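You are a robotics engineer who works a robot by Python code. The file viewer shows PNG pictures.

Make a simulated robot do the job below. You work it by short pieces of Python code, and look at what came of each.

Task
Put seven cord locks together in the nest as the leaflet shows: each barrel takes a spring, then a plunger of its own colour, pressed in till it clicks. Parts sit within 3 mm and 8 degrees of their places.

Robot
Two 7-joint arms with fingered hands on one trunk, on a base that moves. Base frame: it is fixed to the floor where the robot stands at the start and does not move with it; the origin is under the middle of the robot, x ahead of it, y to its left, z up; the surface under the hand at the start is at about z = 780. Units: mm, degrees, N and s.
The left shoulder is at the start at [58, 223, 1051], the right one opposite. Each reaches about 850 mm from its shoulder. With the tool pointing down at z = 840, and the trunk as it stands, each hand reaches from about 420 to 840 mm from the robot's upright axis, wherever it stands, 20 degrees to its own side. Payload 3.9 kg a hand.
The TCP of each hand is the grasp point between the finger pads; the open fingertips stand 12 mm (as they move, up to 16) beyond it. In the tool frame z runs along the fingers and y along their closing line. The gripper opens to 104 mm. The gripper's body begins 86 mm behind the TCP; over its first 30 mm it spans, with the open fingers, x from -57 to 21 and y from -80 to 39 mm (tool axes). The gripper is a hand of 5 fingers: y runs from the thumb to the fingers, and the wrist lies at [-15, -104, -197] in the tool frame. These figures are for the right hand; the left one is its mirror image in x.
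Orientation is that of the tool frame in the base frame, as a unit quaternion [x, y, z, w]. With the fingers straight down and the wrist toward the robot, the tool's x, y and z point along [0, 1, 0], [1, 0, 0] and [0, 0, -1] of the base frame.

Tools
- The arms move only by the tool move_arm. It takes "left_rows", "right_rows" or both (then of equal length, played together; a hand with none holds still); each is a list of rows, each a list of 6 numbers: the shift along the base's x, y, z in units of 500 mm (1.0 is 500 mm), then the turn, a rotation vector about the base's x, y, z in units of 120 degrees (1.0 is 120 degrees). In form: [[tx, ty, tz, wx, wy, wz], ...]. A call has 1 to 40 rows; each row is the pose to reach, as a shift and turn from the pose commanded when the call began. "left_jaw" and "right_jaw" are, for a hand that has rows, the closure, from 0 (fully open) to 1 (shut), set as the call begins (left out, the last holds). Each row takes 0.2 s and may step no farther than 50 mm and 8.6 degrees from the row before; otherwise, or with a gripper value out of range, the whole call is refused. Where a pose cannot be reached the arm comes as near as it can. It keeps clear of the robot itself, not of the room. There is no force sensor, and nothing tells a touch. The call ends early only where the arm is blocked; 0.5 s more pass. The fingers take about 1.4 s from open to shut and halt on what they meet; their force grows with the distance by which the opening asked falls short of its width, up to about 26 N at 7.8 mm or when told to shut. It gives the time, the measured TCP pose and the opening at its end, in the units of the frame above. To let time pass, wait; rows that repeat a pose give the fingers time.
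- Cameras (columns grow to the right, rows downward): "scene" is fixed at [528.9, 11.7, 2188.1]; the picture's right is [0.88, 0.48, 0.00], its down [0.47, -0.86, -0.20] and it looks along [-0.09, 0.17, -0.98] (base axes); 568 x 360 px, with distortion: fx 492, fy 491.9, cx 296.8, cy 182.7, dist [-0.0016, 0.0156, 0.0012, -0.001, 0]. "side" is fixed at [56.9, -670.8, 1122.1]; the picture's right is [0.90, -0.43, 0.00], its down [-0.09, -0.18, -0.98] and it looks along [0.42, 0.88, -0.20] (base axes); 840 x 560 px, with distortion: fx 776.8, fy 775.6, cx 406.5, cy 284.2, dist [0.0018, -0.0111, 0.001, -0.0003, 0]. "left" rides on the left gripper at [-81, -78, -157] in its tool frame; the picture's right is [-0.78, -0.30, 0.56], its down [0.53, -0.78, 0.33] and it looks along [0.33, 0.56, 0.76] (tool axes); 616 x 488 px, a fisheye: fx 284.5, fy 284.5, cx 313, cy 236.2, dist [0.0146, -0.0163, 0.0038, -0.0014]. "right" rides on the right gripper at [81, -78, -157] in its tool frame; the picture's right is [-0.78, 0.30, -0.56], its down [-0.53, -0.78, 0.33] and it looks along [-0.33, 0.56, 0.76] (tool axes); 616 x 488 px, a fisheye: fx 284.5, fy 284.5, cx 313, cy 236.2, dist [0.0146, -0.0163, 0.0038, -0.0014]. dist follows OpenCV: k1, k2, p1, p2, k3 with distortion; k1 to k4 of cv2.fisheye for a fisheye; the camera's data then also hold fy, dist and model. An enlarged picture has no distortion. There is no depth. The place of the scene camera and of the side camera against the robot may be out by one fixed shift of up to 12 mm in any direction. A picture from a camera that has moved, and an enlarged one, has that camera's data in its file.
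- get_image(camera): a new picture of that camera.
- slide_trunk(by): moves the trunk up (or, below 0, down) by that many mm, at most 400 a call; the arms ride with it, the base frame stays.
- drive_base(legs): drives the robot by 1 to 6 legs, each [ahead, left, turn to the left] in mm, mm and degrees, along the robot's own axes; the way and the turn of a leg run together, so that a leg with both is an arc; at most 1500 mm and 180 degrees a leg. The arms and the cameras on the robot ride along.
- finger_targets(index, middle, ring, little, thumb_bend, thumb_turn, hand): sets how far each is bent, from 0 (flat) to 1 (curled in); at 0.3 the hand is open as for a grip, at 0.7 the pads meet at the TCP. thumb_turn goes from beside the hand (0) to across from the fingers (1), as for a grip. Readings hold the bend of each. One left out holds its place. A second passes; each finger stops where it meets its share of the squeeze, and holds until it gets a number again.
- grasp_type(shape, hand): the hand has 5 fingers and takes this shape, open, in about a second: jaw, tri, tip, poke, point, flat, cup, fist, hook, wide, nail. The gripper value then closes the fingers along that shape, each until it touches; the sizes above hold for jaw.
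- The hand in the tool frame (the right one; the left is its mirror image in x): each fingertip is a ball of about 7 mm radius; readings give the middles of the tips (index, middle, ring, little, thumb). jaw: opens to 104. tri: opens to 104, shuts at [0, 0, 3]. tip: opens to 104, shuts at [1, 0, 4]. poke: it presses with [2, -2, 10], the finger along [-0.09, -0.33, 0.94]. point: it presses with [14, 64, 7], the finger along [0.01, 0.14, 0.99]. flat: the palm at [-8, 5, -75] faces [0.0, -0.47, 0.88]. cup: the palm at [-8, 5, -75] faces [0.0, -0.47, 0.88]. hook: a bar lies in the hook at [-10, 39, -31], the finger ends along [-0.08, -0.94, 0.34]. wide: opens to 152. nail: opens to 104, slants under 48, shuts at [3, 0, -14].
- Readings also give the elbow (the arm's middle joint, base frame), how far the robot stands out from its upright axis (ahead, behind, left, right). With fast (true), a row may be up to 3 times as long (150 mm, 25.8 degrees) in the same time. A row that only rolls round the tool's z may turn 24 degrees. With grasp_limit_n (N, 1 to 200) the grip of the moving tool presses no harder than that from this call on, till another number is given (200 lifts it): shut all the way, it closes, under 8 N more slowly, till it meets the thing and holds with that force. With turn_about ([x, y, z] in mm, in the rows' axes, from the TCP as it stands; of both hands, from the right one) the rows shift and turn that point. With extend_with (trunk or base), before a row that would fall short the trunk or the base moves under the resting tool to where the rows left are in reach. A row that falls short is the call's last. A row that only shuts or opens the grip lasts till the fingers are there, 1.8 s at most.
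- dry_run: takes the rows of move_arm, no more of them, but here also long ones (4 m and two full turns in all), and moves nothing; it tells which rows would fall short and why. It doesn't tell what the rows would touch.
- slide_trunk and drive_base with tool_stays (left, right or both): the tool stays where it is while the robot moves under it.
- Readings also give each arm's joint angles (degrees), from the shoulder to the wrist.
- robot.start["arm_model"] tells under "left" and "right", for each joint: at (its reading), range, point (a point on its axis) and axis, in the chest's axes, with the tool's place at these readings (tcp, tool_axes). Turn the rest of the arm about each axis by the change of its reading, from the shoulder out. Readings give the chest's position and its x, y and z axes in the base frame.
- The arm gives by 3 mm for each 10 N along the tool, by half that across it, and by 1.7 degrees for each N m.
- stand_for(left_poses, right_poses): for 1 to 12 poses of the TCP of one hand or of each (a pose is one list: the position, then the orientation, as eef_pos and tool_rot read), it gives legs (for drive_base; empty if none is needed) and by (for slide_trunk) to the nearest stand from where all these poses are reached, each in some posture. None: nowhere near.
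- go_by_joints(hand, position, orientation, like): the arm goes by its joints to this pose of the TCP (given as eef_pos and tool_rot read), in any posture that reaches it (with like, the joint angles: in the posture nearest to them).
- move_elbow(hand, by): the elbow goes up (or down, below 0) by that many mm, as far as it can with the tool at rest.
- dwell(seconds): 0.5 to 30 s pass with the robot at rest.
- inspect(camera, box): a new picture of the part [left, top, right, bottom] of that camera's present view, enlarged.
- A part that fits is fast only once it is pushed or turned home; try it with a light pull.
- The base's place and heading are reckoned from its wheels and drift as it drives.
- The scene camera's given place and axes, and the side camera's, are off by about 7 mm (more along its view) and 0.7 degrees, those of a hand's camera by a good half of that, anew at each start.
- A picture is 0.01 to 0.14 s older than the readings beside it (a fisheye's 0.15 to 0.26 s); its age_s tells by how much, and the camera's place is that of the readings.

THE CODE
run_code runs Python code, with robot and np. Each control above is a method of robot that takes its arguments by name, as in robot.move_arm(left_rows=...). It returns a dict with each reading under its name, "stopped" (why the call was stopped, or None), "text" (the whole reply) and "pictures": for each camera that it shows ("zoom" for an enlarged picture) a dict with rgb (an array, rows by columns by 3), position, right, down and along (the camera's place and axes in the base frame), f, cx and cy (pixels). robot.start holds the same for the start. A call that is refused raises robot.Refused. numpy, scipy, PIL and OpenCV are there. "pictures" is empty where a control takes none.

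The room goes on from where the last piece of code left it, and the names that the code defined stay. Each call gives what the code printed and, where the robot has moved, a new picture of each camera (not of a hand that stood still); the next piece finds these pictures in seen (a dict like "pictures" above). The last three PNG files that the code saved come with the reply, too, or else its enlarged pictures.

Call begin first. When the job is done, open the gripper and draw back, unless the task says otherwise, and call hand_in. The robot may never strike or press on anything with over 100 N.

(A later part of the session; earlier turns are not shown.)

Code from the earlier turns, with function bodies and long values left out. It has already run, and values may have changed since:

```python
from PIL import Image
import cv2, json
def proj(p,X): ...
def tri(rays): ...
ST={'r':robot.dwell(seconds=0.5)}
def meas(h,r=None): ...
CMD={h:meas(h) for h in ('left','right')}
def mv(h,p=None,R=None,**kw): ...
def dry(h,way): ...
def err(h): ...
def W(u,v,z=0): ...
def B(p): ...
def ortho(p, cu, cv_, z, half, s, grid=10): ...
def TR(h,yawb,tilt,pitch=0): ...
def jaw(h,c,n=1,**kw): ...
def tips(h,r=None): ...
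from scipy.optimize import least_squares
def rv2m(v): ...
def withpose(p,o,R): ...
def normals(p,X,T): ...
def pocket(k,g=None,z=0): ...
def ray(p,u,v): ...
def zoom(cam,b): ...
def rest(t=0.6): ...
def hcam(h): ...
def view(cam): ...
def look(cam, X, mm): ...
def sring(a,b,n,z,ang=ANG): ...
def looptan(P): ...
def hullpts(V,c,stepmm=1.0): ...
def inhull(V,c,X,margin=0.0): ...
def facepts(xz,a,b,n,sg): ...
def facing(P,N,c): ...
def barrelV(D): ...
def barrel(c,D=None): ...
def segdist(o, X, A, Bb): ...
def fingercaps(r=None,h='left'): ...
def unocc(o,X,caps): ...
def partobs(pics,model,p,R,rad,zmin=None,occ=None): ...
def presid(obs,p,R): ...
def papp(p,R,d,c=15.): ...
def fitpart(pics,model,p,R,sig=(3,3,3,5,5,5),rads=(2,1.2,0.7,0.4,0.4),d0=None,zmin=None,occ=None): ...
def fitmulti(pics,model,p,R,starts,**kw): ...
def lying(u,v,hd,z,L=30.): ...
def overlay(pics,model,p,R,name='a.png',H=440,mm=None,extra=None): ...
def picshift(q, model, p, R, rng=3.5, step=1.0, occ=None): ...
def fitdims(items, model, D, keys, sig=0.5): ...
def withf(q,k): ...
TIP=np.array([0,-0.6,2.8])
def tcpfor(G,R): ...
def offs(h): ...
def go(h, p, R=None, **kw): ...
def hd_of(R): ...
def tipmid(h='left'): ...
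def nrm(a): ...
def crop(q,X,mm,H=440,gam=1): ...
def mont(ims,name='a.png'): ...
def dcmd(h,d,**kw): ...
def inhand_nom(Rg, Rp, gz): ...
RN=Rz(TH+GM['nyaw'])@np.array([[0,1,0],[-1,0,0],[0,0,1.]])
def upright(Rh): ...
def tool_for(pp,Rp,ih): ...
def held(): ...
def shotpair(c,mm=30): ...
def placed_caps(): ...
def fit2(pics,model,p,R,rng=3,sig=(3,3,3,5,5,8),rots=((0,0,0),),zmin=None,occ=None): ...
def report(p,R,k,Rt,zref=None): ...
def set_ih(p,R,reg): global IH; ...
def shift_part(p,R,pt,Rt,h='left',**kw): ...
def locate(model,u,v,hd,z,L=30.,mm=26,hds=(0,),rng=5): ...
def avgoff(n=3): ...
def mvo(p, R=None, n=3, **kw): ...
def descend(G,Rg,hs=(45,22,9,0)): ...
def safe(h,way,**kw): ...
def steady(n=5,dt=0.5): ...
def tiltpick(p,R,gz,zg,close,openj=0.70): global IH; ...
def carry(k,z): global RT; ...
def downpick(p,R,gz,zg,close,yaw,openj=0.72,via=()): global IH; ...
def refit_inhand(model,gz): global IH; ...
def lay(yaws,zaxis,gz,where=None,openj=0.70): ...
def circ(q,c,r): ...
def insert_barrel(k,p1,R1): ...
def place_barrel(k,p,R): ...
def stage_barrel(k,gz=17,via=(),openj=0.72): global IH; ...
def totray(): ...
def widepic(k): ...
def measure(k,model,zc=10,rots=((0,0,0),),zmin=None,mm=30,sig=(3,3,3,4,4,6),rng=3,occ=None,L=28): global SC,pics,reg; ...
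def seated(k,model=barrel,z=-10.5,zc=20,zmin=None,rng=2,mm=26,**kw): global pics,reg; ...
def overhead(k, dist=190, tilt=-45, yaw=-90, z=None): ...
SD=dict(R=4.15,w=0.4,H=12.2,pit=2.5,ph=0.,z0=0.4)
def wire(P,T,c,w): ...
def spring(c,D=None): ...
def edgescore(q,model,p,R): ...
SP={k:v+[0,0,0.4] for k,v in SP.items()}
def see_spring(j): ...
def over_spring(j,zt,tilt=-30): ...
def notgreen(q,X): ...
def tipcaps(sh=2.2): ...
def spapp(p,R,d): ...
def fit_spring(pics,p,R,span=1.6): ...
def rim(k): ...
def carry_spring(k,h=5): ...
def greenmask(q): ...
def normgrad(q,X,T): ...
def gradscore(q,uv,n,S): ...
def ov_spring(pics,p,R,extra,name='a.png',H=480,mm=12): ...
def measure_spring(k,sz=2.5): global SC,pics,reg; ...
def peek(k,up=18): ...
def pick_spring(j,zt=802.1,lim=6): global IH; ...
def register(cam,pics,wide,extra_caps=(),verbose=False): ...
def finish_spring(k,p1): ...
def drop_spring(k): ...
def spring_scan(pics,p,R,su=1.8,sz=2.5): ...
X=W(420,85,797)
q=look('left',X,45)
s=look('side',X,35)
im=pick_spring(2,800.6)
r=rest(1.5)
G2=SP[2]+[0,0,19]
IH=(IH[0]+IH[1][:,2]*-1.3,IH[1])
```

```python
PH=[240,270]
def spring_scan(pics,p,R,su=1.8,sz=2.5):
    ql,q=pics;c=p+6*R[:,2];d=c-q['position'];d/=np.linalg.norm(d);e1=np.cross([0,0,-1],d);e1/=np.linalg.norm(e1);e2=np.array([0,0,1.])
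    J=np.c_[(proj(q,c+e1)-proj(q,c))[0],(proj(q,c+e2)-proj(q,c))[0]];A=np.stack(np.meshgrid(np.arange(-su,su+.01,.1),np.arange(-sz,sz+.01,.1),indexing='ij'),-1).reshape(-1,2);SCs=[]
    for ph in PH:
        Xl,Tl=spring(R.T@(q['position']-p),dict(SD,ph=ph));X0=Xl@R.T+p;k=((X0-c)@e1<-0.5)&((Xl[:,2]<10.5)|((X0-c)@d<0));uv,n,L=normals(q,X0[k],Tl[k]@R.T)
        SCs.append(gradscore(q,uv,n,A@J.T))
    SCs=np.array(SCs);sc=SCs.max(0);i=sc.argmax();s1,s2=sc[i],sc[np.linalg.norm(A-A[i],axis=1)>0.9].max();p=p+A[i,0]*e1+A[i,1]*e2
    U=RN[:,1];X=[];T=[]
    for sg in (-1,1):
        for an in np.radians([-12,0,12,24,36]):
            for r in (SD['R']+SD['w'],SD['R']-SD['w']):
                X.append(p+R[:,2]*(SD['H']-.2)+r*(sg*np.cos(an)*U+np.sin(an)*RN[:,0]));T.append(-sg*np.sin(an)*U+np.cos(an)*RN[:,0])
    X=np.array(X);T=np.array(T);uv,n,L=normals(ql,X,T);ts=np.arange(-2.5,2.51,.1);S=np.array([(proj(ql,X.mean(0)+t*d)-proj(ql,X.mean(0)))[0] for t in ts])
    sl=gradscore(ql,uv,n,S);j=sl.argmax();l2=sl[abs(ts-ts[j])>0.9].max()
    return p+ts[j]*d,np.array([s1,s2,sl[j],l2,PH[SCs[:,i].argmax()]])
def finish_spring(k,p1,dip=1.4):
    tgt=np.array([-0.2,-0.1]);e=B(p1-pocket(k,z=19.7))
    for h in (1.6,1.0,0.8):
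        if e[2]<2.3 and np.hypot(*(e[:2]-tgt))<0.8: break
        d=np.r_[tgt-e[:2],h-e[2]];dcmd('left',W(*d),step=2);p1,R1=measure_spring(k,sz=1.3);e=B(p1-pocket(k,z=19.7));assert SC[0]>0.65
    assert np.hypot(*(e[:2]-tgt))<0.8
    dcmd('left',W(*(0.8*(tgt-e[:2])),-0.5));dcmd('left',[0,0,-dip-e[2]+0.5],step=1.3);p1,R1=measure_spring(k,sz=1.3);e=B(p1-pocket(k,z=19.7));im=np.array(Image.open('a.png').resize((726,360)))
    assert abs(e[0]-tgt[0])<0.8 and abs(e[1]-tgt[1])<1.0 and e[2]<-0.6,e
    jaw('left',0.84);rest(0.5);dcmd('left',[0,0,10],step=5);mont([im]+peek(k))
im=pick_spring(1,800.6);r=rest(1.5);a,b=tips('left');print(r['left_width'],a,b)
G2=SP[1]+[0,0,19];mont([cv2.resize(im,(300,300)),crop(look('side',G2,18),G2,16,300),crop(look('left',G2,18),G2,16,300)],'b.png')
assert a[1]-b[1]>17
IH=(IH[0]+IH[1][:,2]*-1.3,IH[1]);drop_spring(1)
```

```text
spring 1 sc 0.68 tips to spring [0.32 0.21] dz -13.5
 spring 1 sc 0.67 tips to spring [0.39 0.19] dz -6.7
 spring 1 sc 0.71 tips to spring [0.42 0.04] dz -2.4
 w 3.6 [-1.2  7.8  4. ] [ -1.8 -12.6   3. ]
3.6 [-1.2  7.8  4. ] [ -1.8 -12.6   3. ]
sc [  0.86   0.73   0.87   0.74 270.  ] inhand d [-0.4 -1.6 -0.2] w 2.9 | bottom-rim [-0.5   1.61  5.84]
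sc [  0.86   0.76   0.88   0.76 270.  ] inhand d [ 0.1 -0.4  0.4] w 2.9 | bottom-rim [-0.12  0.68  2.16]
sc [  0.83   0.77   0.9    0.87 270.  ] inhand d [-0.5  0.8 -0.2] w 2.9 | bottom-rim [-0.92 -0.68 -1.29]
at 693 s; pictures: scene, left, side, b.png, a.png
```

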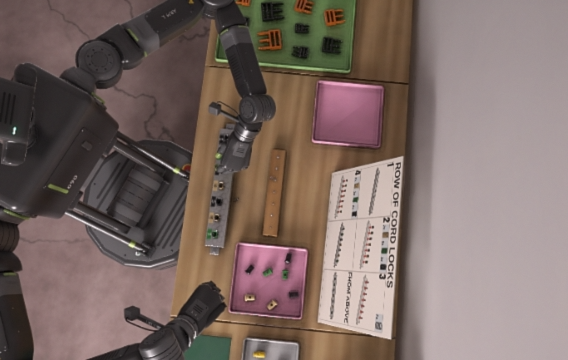

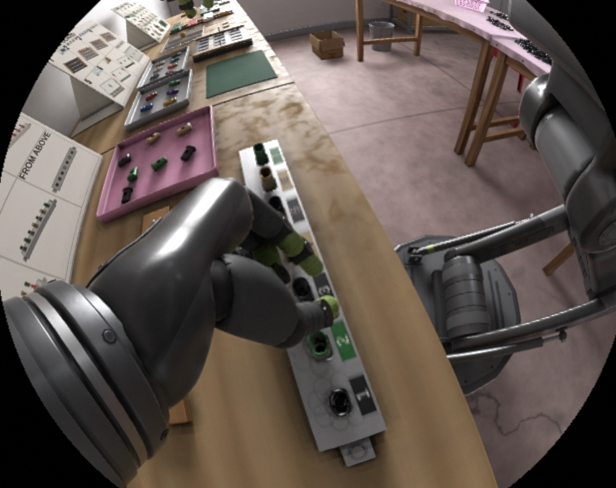

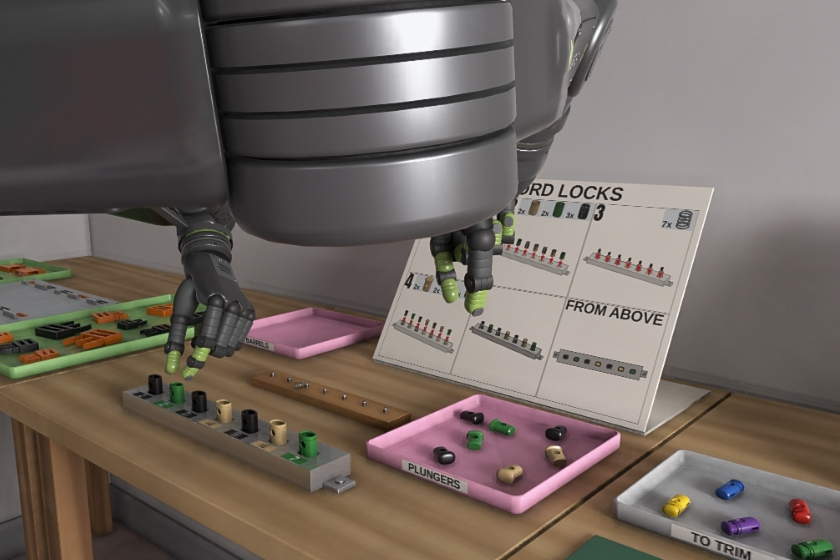

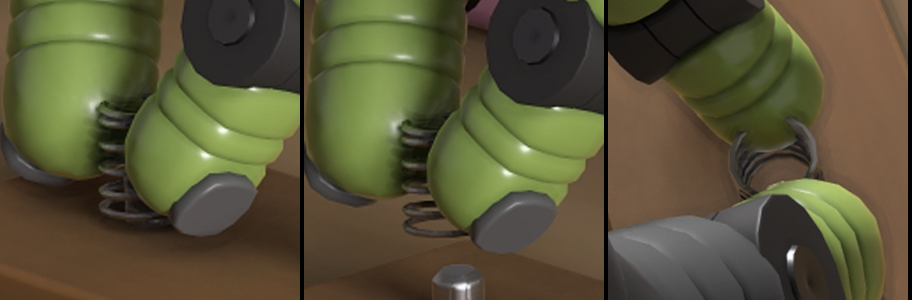

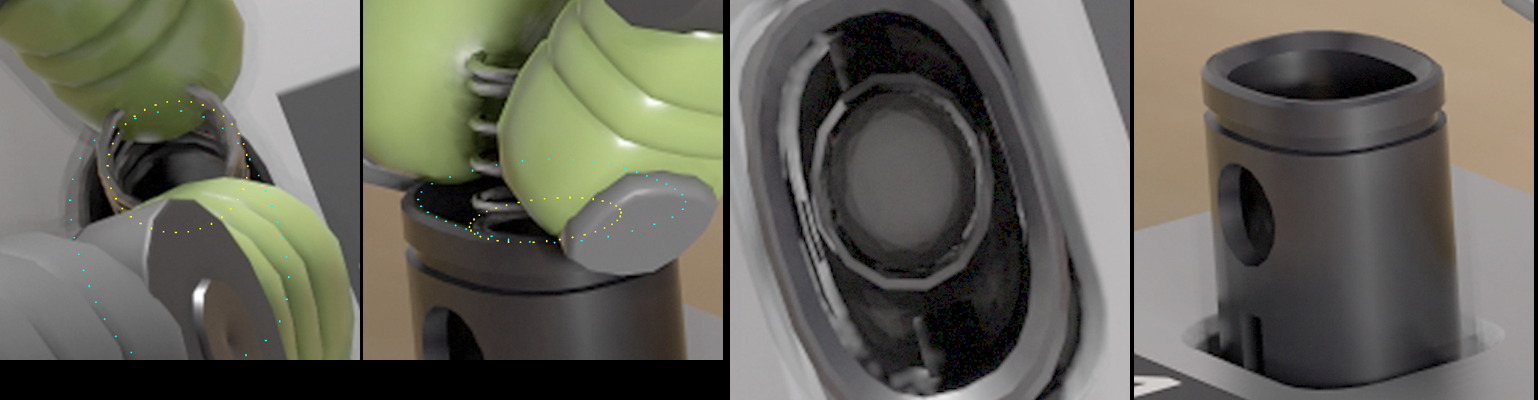

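```python
safe('left',[(CMD['left'][0]+[0,0,25],None),(W(440,10,850),TR('left',-90,-15))]);rest()
wide=look('left',W(300,60,800),90);q3=look('left',W(415,82,797),20);q5=look('left',W(322,14,784.5),20);rg=register('left',[q3,q5],wide);print(rg,B(q3['position']))
mont([np.array(ortho(q3,415,82,797.1,15,16,5)),np.array(ortho(q5,322,14,784.5,15,16,5))])
```

```text
(array([-0.6 , -0.53,  0.2 ,  0.02,  0.02, -0.01]), 98, 0.08581653885055346) [ 401.53   86.46 1020.9 ]
at 695 s; pictures: scene, left, side, a.png
```

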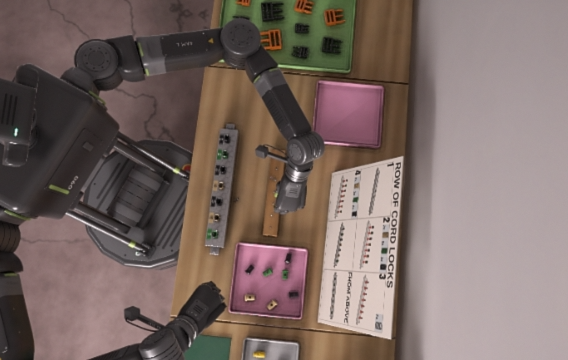

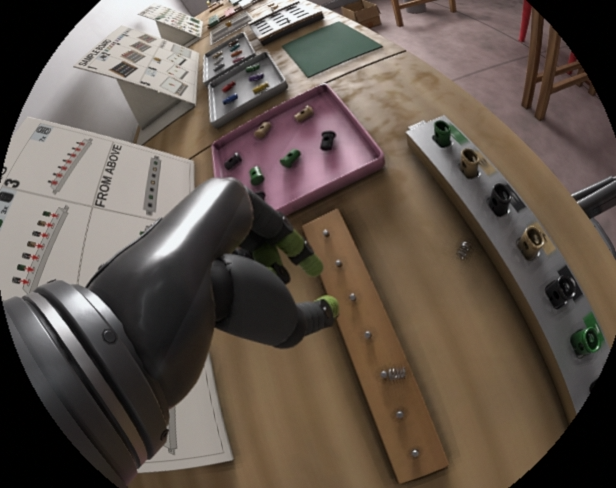

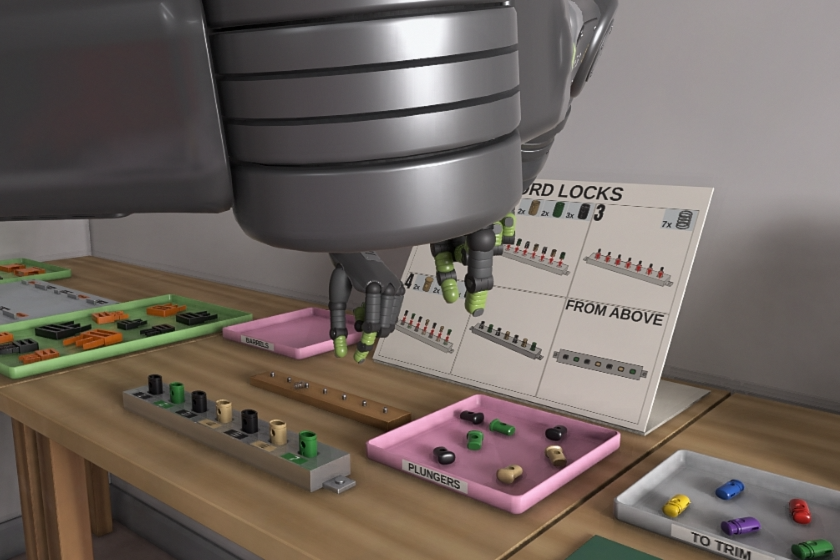

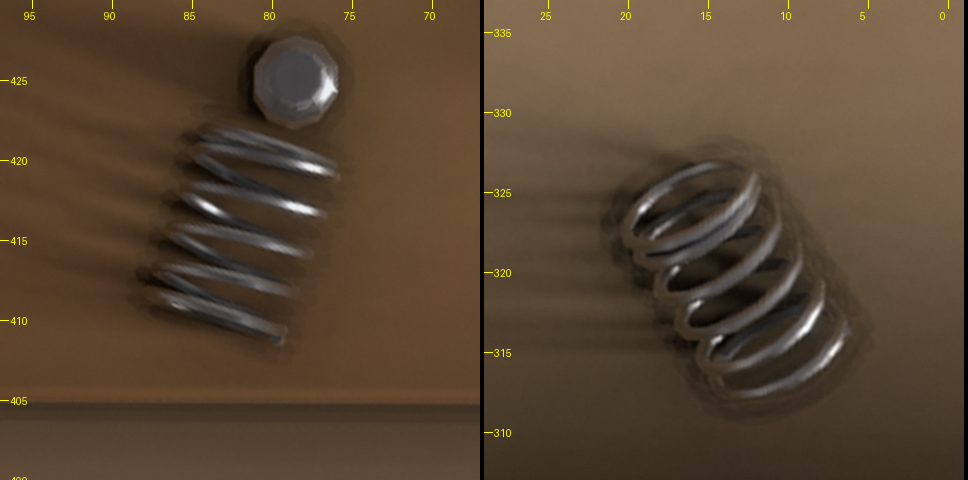

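```python
def lying_spring(top,bot):
    ax=W(*(np.array(top)-bot));ax/=np.linalg.norm(ax);y=np.array([0,0,1.]);c=W(*((np.array(top)+bot)/2));return c-ax*SD['H']/2,np.c_[np.cross(y,ax),y,ax]
p,R=lying_spring([410.2,83.4,797.1],[420.3,80.1,797.1])
G=p+7.8*R[:,2];G[2]=800.9;Rg=TR('left',nrm(hd_of(R)+90),45);jaw('left',0.80)
safe('left',[(W(430,90,880),TR('left',-100,10)),(tcpfor(G+[0,0,55],Rg),Rg)],step=35,astep=7);r=rest();print(r['left_joint angles'],B(r['left_elbow']),B(view('left')['position']))
descend(G,Rg,hs=(30,16,7,0))
def tipview(G,model,p,R,mm=18,H=480):
    pm,Rm=meas('left');a,b=tips('left');a=pm+Rm@a;b=pm+Rm@b;out=[]
    for q in (look('left',G,mm),look('side',G,mm)):
        out.append(crop(q,G,mm-1,H,gam=0.75))
    print('tips',B(a),B(b));mont(out)
tipview(G-[0,0,2],spring,p,R)
```

```text
[67.3, 76.2, -81.5, 125.8, 55.2, -24.8, -37.0] [ 217.91  500.43 1076.3 ] [276.48 207.45 913.63]
at grip [-0.4  -0.13  1.32] offs [[-0.0, -1.4, -0.1], [2.0, -1.6, -0.9], [0.7, -1.3, -0.9], [1.3, -1.3, -2.0]] [58.5, 72.7, -81.3, 120.8, 42.9, -19.5, -31.3] elbow z 1051.3
tips [408.52  64.98 799.58] [418.32  99.33 802.33]
at 704 s; pictures: scene, left, side, a.png
```

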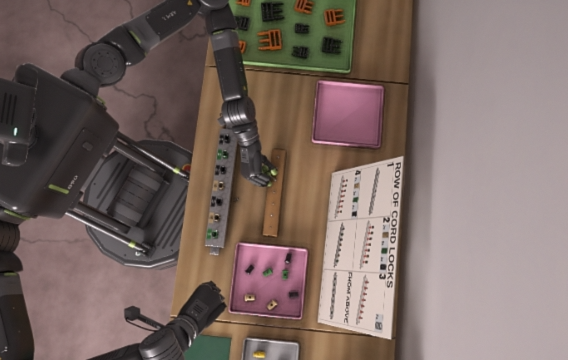

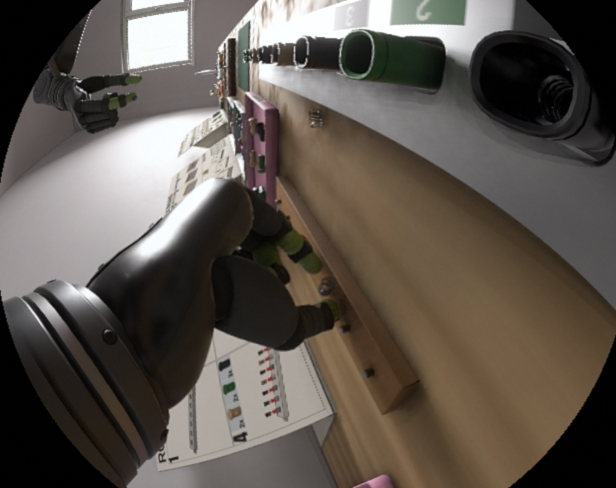

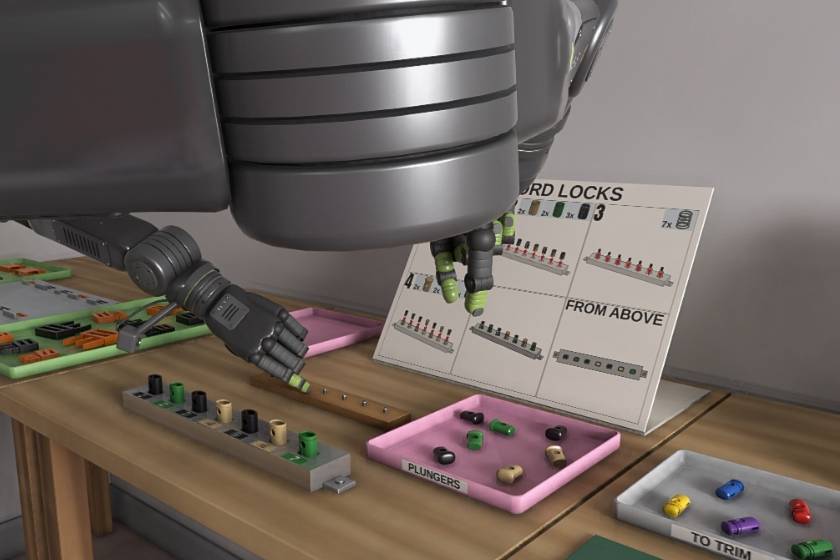

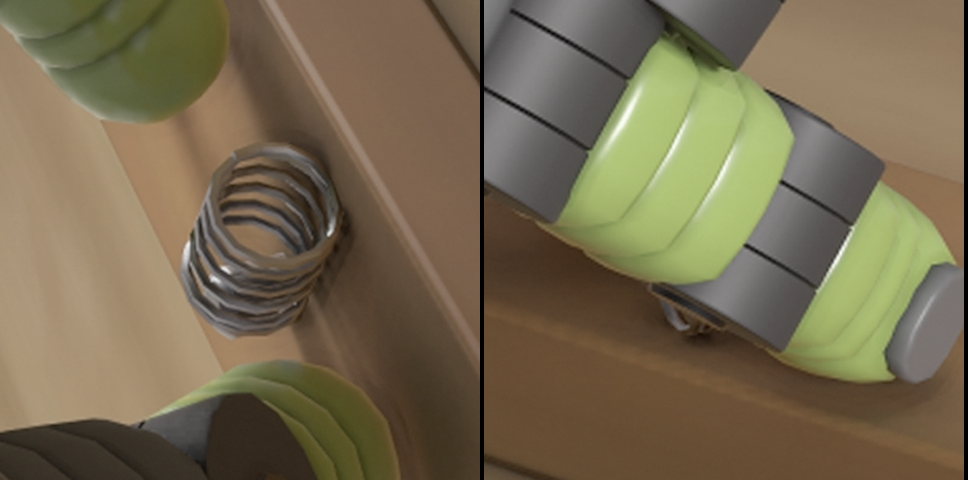

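```python
r=jaw('left',1.0,grasp_limit_n=5);r=rest(0.5);print(r['left_width'],*tips('left'),B(err('left')[0]))
bx=[295,260,355,320];ims=[zoom('left',bx)['rgb']]
dcmd('left',[0,0,3.5],step=1.2);r=rest(0.5);print(r['left_width'],*tips('left'));ims.append(zoom('left',bx)['rgb'])
r=rest(2.5);print(r['left_width'],*tips('left'));ims.append(zoom('left',bx)['rgb'])
mont([cv2.resize(i,(440,440)) for i in ims])
```

```text
1.5 [-0.9  8.2  4.3] [ 0.3 -8.7  3.4] [-1.43  0.49  2.56]
0.1 [-1.9  5.2  2.8] [-0.4 -6.   2.2]
1.0 [-1.8  4.1  3.2] [-0.2 -4.3  1.6]
at 709 s; pictures: scene, left, side, a.png
```

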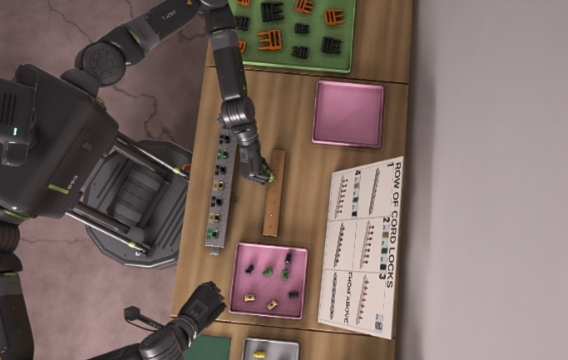

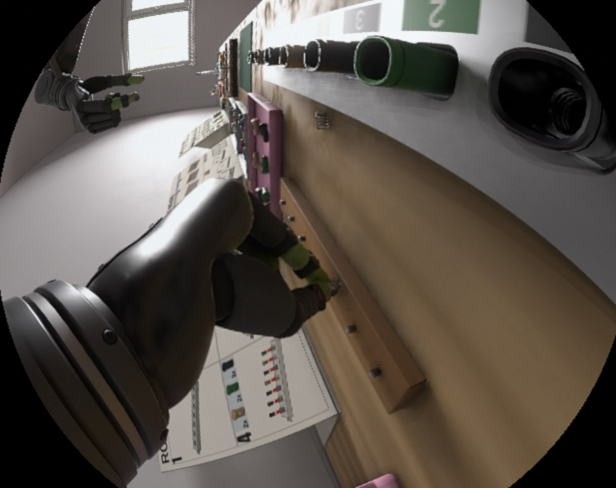

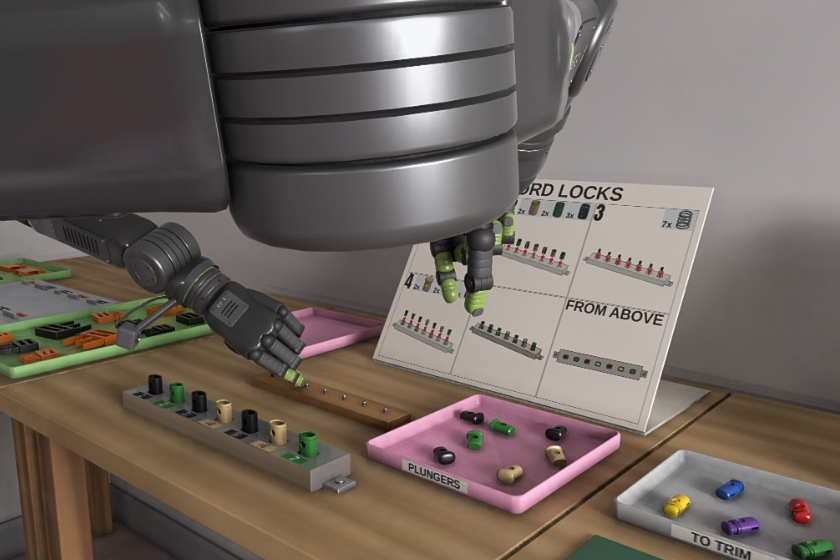

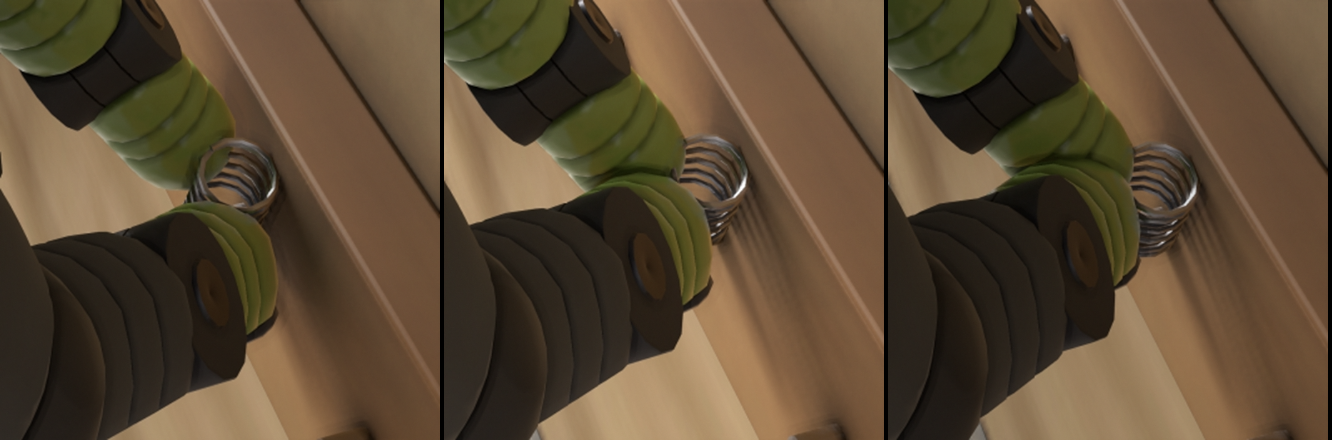

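```python
dcmd('left',[0,0,15],step=5);safe('left',[(CMD['left'][0]+[0,0,60],None),(W(440,10,880),TR('left',-90,-15))])
ST['r']=robot.grasp_type(shape='nail',hand='left');r=jaw('left',0.81);mv('left',W(440,10,850));r=rest();print(r['left_width'],r['left_fingertips'])
wide=look('left',W(300,60,800),90);q3=look('left',W(415,82,797),20);rg=register('left',[q3],wide)
c=tipmid();s=look('side',c+[0,0,10],45)
mont([np.array(ortho(q3,415,82,797.1,15,16,5)),crop(s,c+[0,0,8],42,480),crop(look('left',c,40),c,36,480)])
```

```text
20.0 [[-2.9, 16.6, -14.4], [8.9, -4.2, -47.6], [25.4, -7.2, -55.4], [35.3, -7.2, -63.1], [-1.8, -17.3, -15.6]]
at 718 s; pictures: scene, left, side, a.png
```

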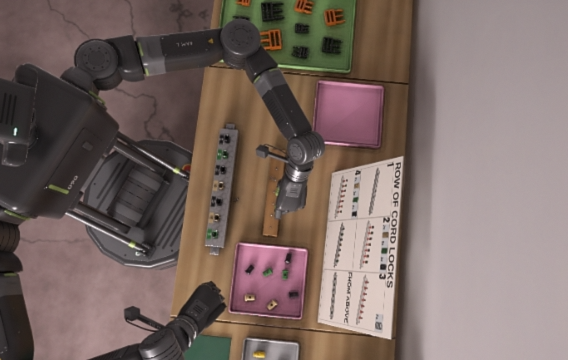

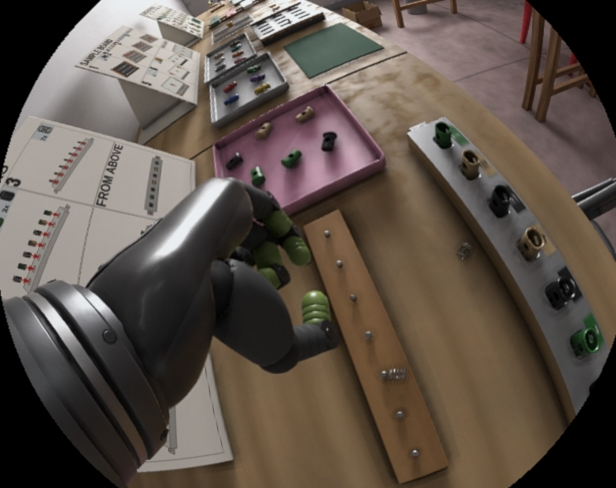

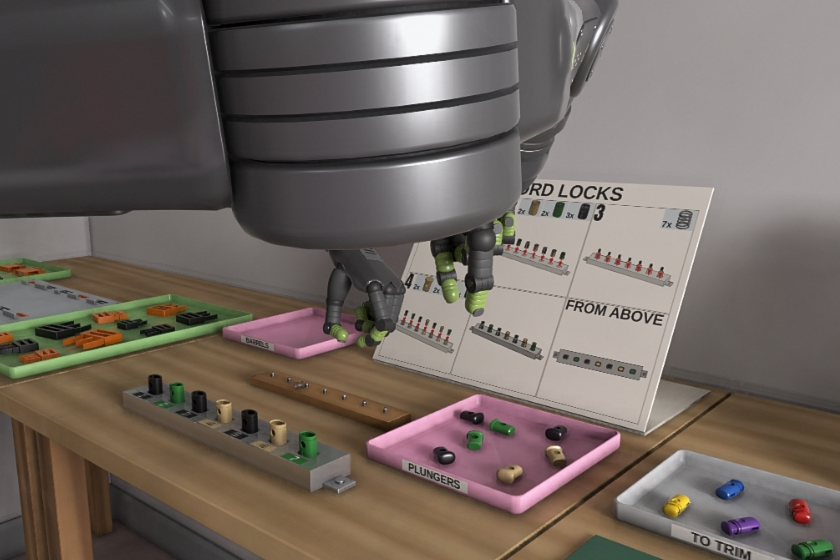

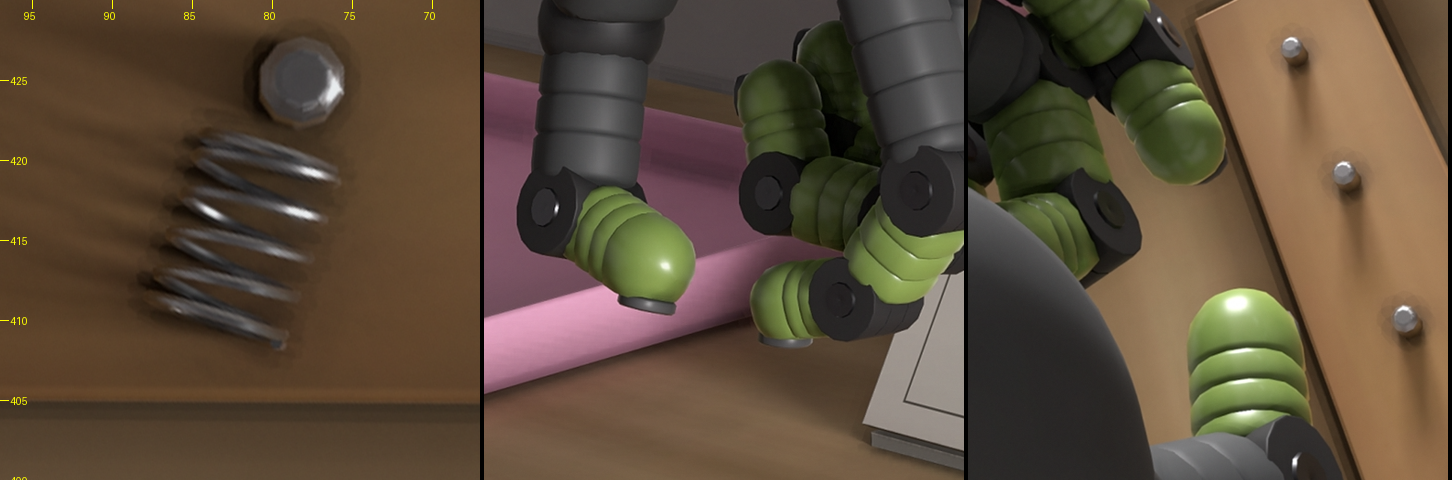

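```python
def cropray(q,X,mm,H,px,py):
    k=q['f']/np.linalg.norm(X-q['position']);u,v=proj(q,X)[0];r=mm*k;return ray(q,u+(px-H/2)*2*r/H,v+(py-H/2)*2*r/H)
ql=look('left',c,40);register('left',[ql],wide);pm,Rm=meas('left');pm=pm+rg[0][:3];ql=withpose(ql,q3['position'],q3['R'])
for nm,a,b in [('thumb IP face',(61,208),(335,462)),('index DIP face',(356,298),(192,22)),('middle DIP face',(284,192),(140,208)),('thumb tip',(165,260),(276,340)),('index tip',(303,300),(210,138))]:
    X,e=tri([cropray(s,c+[0,0,8],42,480,*a),cropray(ql,c,36,480,*b)]);print(nm,Rm.T@(X-pm),e)
```

```text
thumb IP face [ -9.15 -38.41 -22.07] [1.01, 1.01]
index DIP face [ -8.6   34.46 -18.91] [1.0, 1.0]
middle DIP face [  2.34   2.72 -32.31] [0.21, 0.21]
thumb tip [ -2.92 -17.7  -16.42] [0.32, 0.32]
index tip [ -2.82  16.75 -15.52] [0.58, 0.58]
at 718 s; pictures: 1342_zoom.png
```

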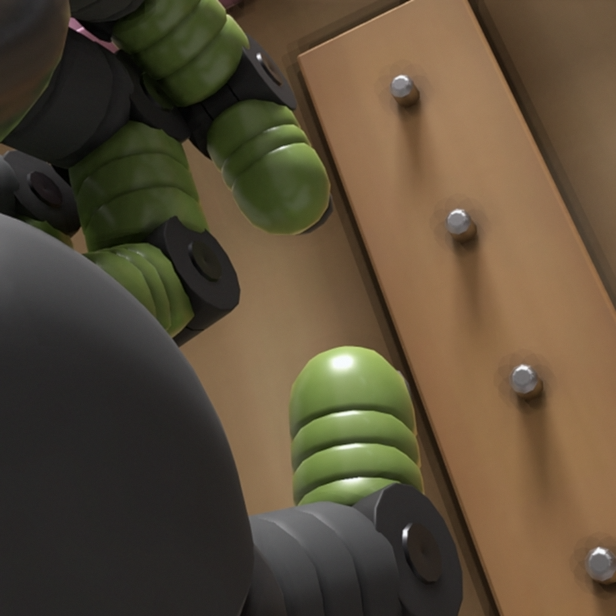

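```python
TIP0=TIP.copy();NT=np.array([-2.6,-0.4,-15.4]);TIP=NT
p,R=lying_spring([410.1,83.3,797.1],[420.1,80.1,797.1])
G=p+8.0*R[:,2];G[2]=801.0;Rg=TR('left',-101,25)
safe('left',[(W(430,90,870),TR('left',-100,10)),(tcpfor(G+[0,0,45],Rg),Rg)],step=35,astep=7)
descend(G,Rg,hs=(28,14,6,0))
bx=[270,245,350,325];ims=[zoom('left',bx)['rgb']];sd_=[crop(look('side',G,24),G,22,380)]
r=jaw('left',1.0,grasp_limit_n=5);r=rest(0.5);print(r['left_width'],*tips('left'),B(err('left')[0]));ims.append(zoom('left',bx)['rgb'])
dcmd('left',[0,0,4],step=2);r=rest(0.5);print(r['left_width'],*tips('left'))
r=rest(2);print(r['left_width'],*tips('left'));ims.append(zoom('left',bx)['rgb'])
mont([cv2.resize(i,(380,380)) for i in ims]+sd_)
```

```text
at grip [-0.95  0.76  1.26] offs [[0.1, -1.4, -0.2], [1.2, 0.1, -0.4], [2.0, -1.0, -1.6], [2.1, -1.5, -2.0]] [68.9, 66.4, -85.7, 111.4, 74.8, -32.2, -40.8] elbow z 1056.5
3.6 [ -3.6   8.4 -13.6] [ -2.1 -12.2 -14.4] [-1.79  0.88  2.  ]
4.1 [ -4.3   6.8 -13.1] [ -2.1 -12.2 -14.4]
4.1 [ -4.3   6.8 -13.1] [ -2.1 -12.2 -14.4]
at 730 s; pictures: scene, left, side, a.png
```

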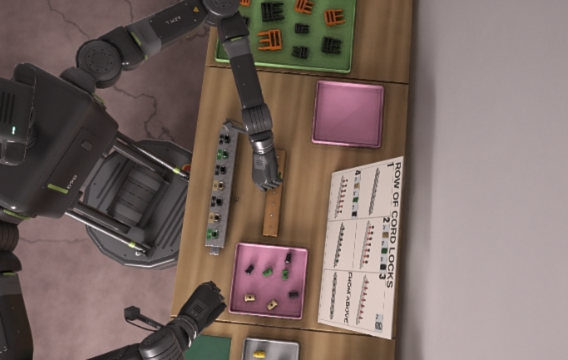

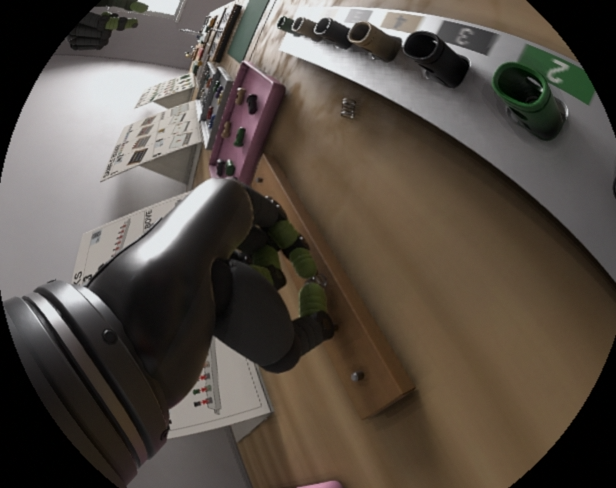

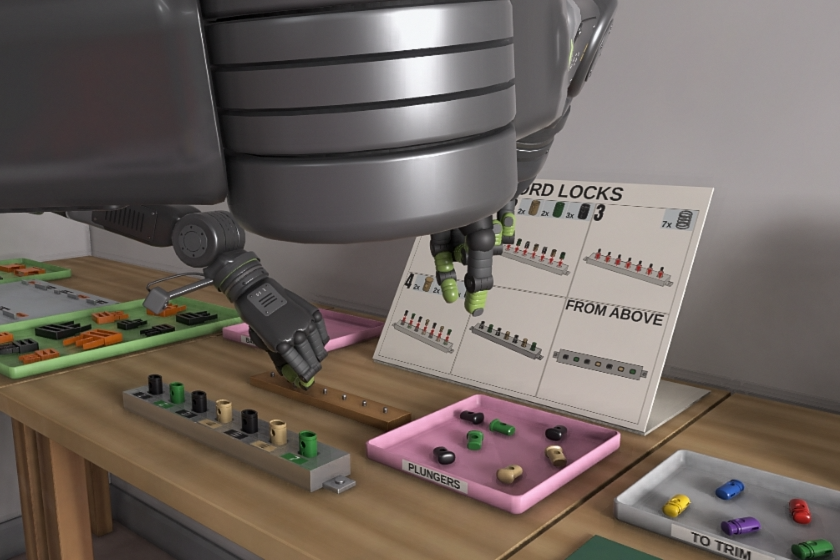

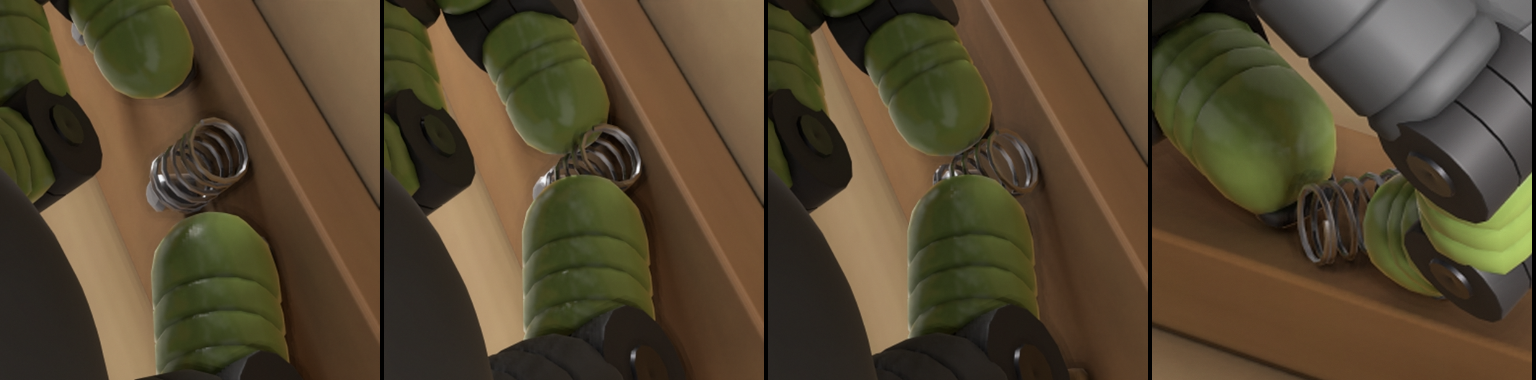

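```python
dcmd('left',[0,0,10],step=4);r=rest(1.5);print(r['left_width'],*tips('left'));c=tipmid()-[0,0,4]
ql=look('left',c,16);qs=look('side',c,16);mont([crop(ql,c,14,520,gam=0.7),crop(qs,c,14,520,gam=0.7)])
```

```text
4.1 [ -4.3   6.8 -13.1] [ -2.1 -12.2 -14.4]
at 732 s; pictures: scene, left, side, a.png
```

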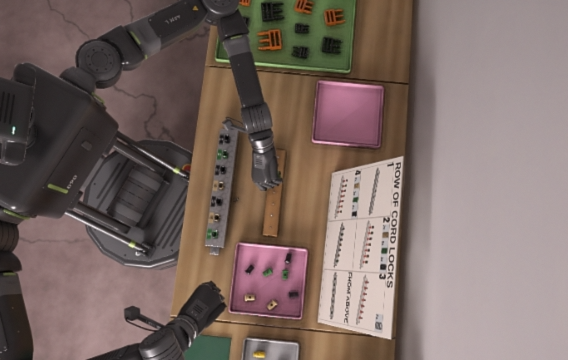

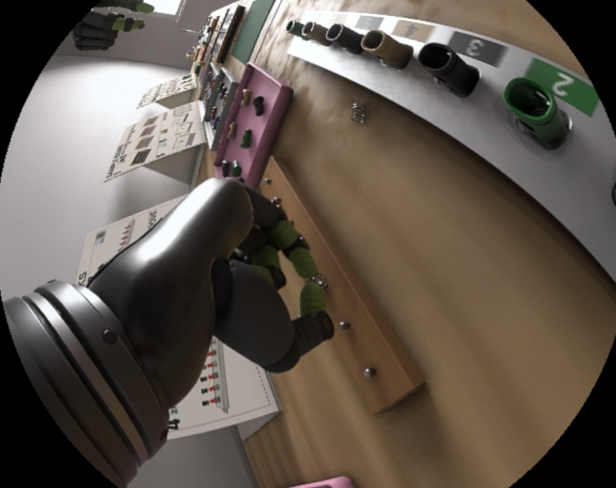

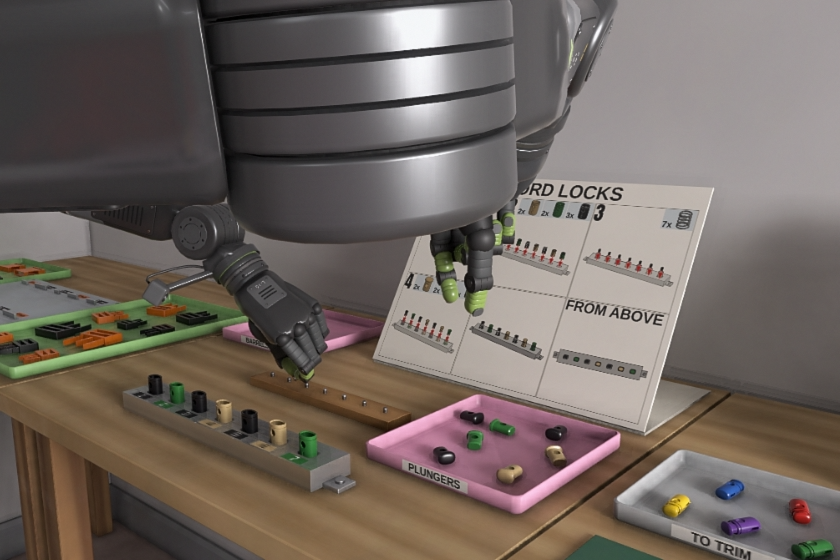

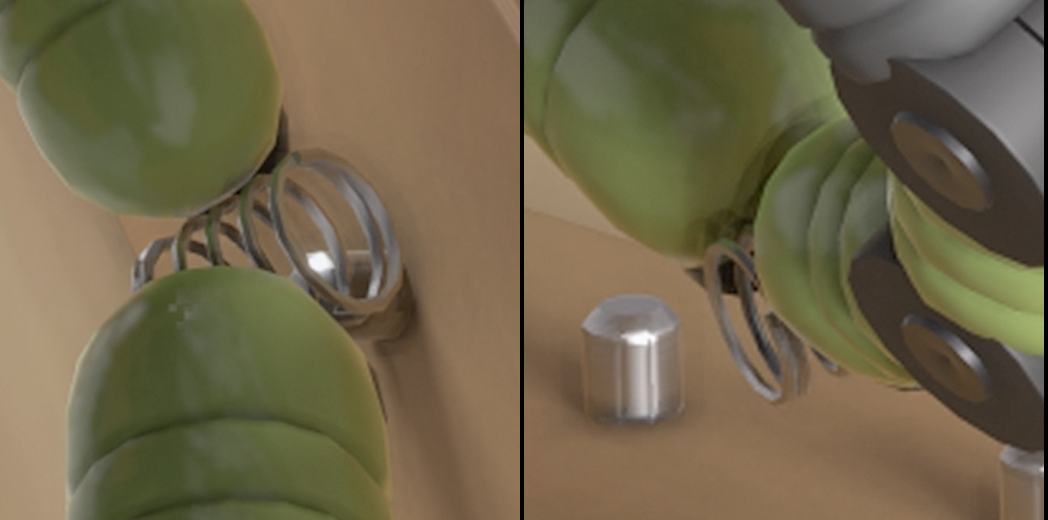

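```python
pm,Rm=meas('left')
def ringfit(items,c0,n0):
    # items: (picture, crop centre, mm, H, list of pixels on the wire's centre line, offset of that ring along the axis)
    def f(x):
        n=rv2m(np.r_[x[3:6]])@n0;r=[]
        for q,X,mm,H,pts,off in items:
            c=c0+x[:3]+n*off;e1=np.cross(n,[0.1,0.2,1]);e1/=np.linalg.norm(e1);e2=np.cross(n,e1);a=np.linspace(0,2*np.pi,400);P=c+SD['R']*(np.outer(np.cos(a),e1)+np.outer(np.sin(a),e2))
            for pt in pts:
                o,d=cropray(q,X,mm,H,*pt);r.append(np.linalg.norm(np.cross(P-o,d),axis=1).min())
        return np.r_[r,x[3:6]*0.002]
    s=least_squares(f,np.zeros(6),diff_step=None,x_scale=[1,1,1,10,10,10],method='lm');x=s.x;return c0+x[:3],rv2m(x[3:6])@n0,np.abs(s.fun).max()
c0,e=tri([cropray(ql,c,14,520,337,230),cropray(qs,c,14,520,221,320)]);print(Rm.T@(c0-pm),e)
cn,n,e=ringfit([(ql,c,14,520,[(297,157),(277,200),(295,262),(345,303),(385,298),(397,255),(375,195),(330,158)],0),(qs,c,14,520,[(192,246),(186,270),(205,335),(240,390),(262,397)],0),(ql,c,14,520,[(138,290),(143,262),(165,243)],-10.9)],c0,Rm@np.array([-1,0,-0.2])/1.02)
print('near ring',Rm.T@(cn-pm),'axis',Rm.T@n,e,'far ring',Rm.T@(cn-10.9*n-pm))
```

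```text
[-8.61 -2.64 -8.48] [0.32, 0.32]
near ring [-8.58 -2.47 -8.14] axis [-0.97 -0.13 -0.21] 0.5837333875126579 far ring [ 1.98 -1.05 -5.86]
at 732 s; pictures: none, as the robot has not moved
```

```python
Rg=TR('left',-101,25);G=W(470,255,788.6)
safe('left',[(CMD['left'][0]+[0,0,22],None),(tcpfor(W(470,255,836),Rg),Rg),(tcpfor(G+[0,0,20],Rg),Rg)],step=25);r=rest();print(r['left_width'],*tips('left'))
descend(G,Rg,hs=(14,7,3,0))
jaw('left',0.81);rest(0.5);dcmd('left',[0,0,12],step=4);dcmd('left',W(25,-20,40),step=20);rest()
q=look('left',W(470,255,784.5),22);print(B(q['position']));ortho(q,470,255,784.5,15,16,5).save('a.png')
for k in (3,5):
  for t in (-65,-70,-75,-80):
    for yaw in (-90,-75):
        Rt=TR('left',yaw,t);P=pocket(k,z=29)-Rt@[-2.6,-1,-7]
        print(k,t,yaw,dry('left',[(W(350,B(P)[1]+20,900),TR('left',-90,-30)),(P+[0,0,30],Rt),(P,Rt)]).split('\n')[0][:140])
```

```text
4.1 [ -4.2   6.9 -14.4] [ -2.1 -12.2 -14.4]
at grip [1.9  0.69 2.76] offs [[1.9, -0.7, -1.5], [1.7, -0.1, -1.5], [2.1, -0.5, -2.1], [0.0, -1.1, -4.5]] [59.3, 81.0, -77.7, 93.7, 123.6, -36.8, -99.4] elbow z 1082.3
[383.05 333.35 936.32]
3 -65 -90 every row is in reach
3 -65 -75 every row is in reach
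3 -70 -90 every row is in reach
3 -70 -75 every row is in reach
3 -75 -90 every row is in reach
3 -75 -75 every row is in reach
3 -80 -90 every row is in reach
3 -80 -75 every row is in reach
5 -65 -90 every row is in reach
5 -65 -75 every row is in reach
5 -70 -90 every row is in reach
5 -70 -75 every row is in reach
5 -75 -90 every row is in reach
5 -75 -75 every row is in reach
5 -80 -90 every row is in reach
5 -80 -75 every row is in reach
at 745 s; pictures: scene, left, side, a.png
```

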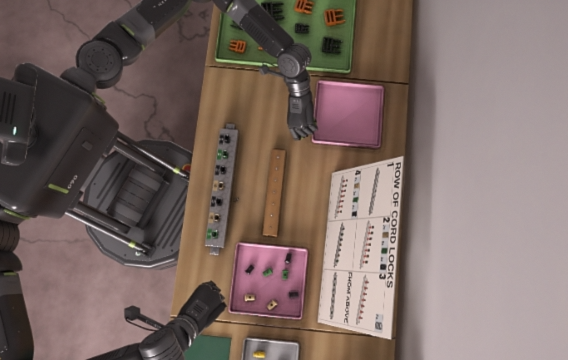

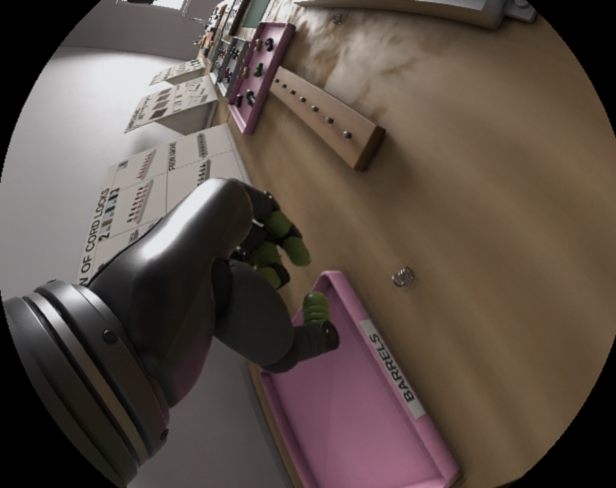

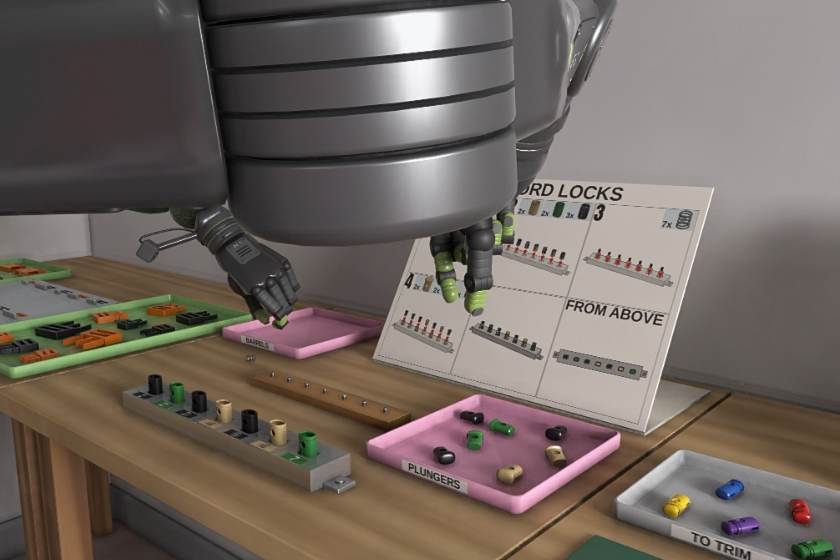

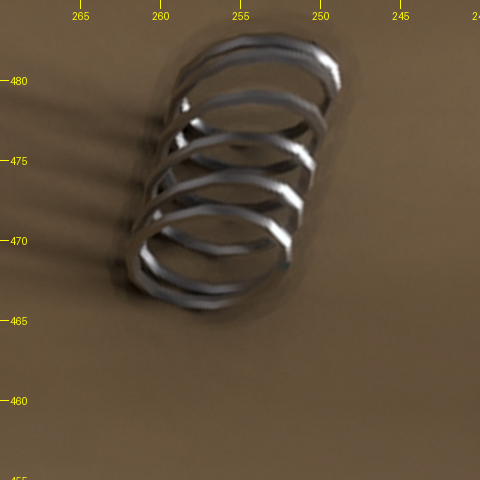

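```python
def nailpick(p,R,tilt,fromtop,zs,lim=5):
    NL=np.array([-2.6,-0.4,-7.0]);Rg=TR('left',nrm(hd_of(R)+90),tilt);N=p+(SD['H']-fromtop)*R[:,2];G=N+Rg@(NT-NL);G[2]=zs+8.9
    safe('left',[(tcpfor(G+[0,0,40],Rg),Rg)],step=30,astep=7);descend(G,Rg,hs=(24,13,6,0))
    bx=[275,245,355,325];ims=[zoom('left',bx)['rgb']]
    r=jaw('left',1.0,grasp_limit_n=lim);r=rest(0.5);print(r['left_width'],*tips('left'),B(err('left')[0]));ims.append(zoom('left',bx)['rgb'])
    dcmd('left',[0,0,4],step=2);dcmd('left',[0,0,8],step=4);r=rest(2);print(r['left_width'],*tips('left'))
    return [cv2.resize(i,(260,260)) for i in ims]
p,R=lying_spring([468.9,256.9,784.5],[479.75,253.8,784.5])
ims=nailpick(p,R,30,3.5,780)
pm,Rm=meas('left');c=pm+Rm@[-1,-1,-8];ql=look('left',c,16);qs=look('side',c,16);mont([np.vstack(ims),crop(ql,c,14,520,gam=0.7),crop(qs,c,14,520,gam=0.7)])
```

```text
at grip [ 0.59 -0.57  1.14] offs [[1.0, -2.5, -1.9], [2.2, -0.4, -1.3], [1.3, -0.9, -0.1], [0.9, -0.7, -2.3]] [60.5, 82.4, -80.9, 94.3, 131.1, -35.0, -112.6] elbow z 1085.1
4.9 [ -4.2   7.7 -14.7] [ -1.5 -12.8 -15.4] [-1.44  0.04  2.05]
5.0 [ -4.2   7.  -13.8] [ -3.6 -13.4 -15.2]
at 755 s; pictures: scene, left, side, a.png
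```

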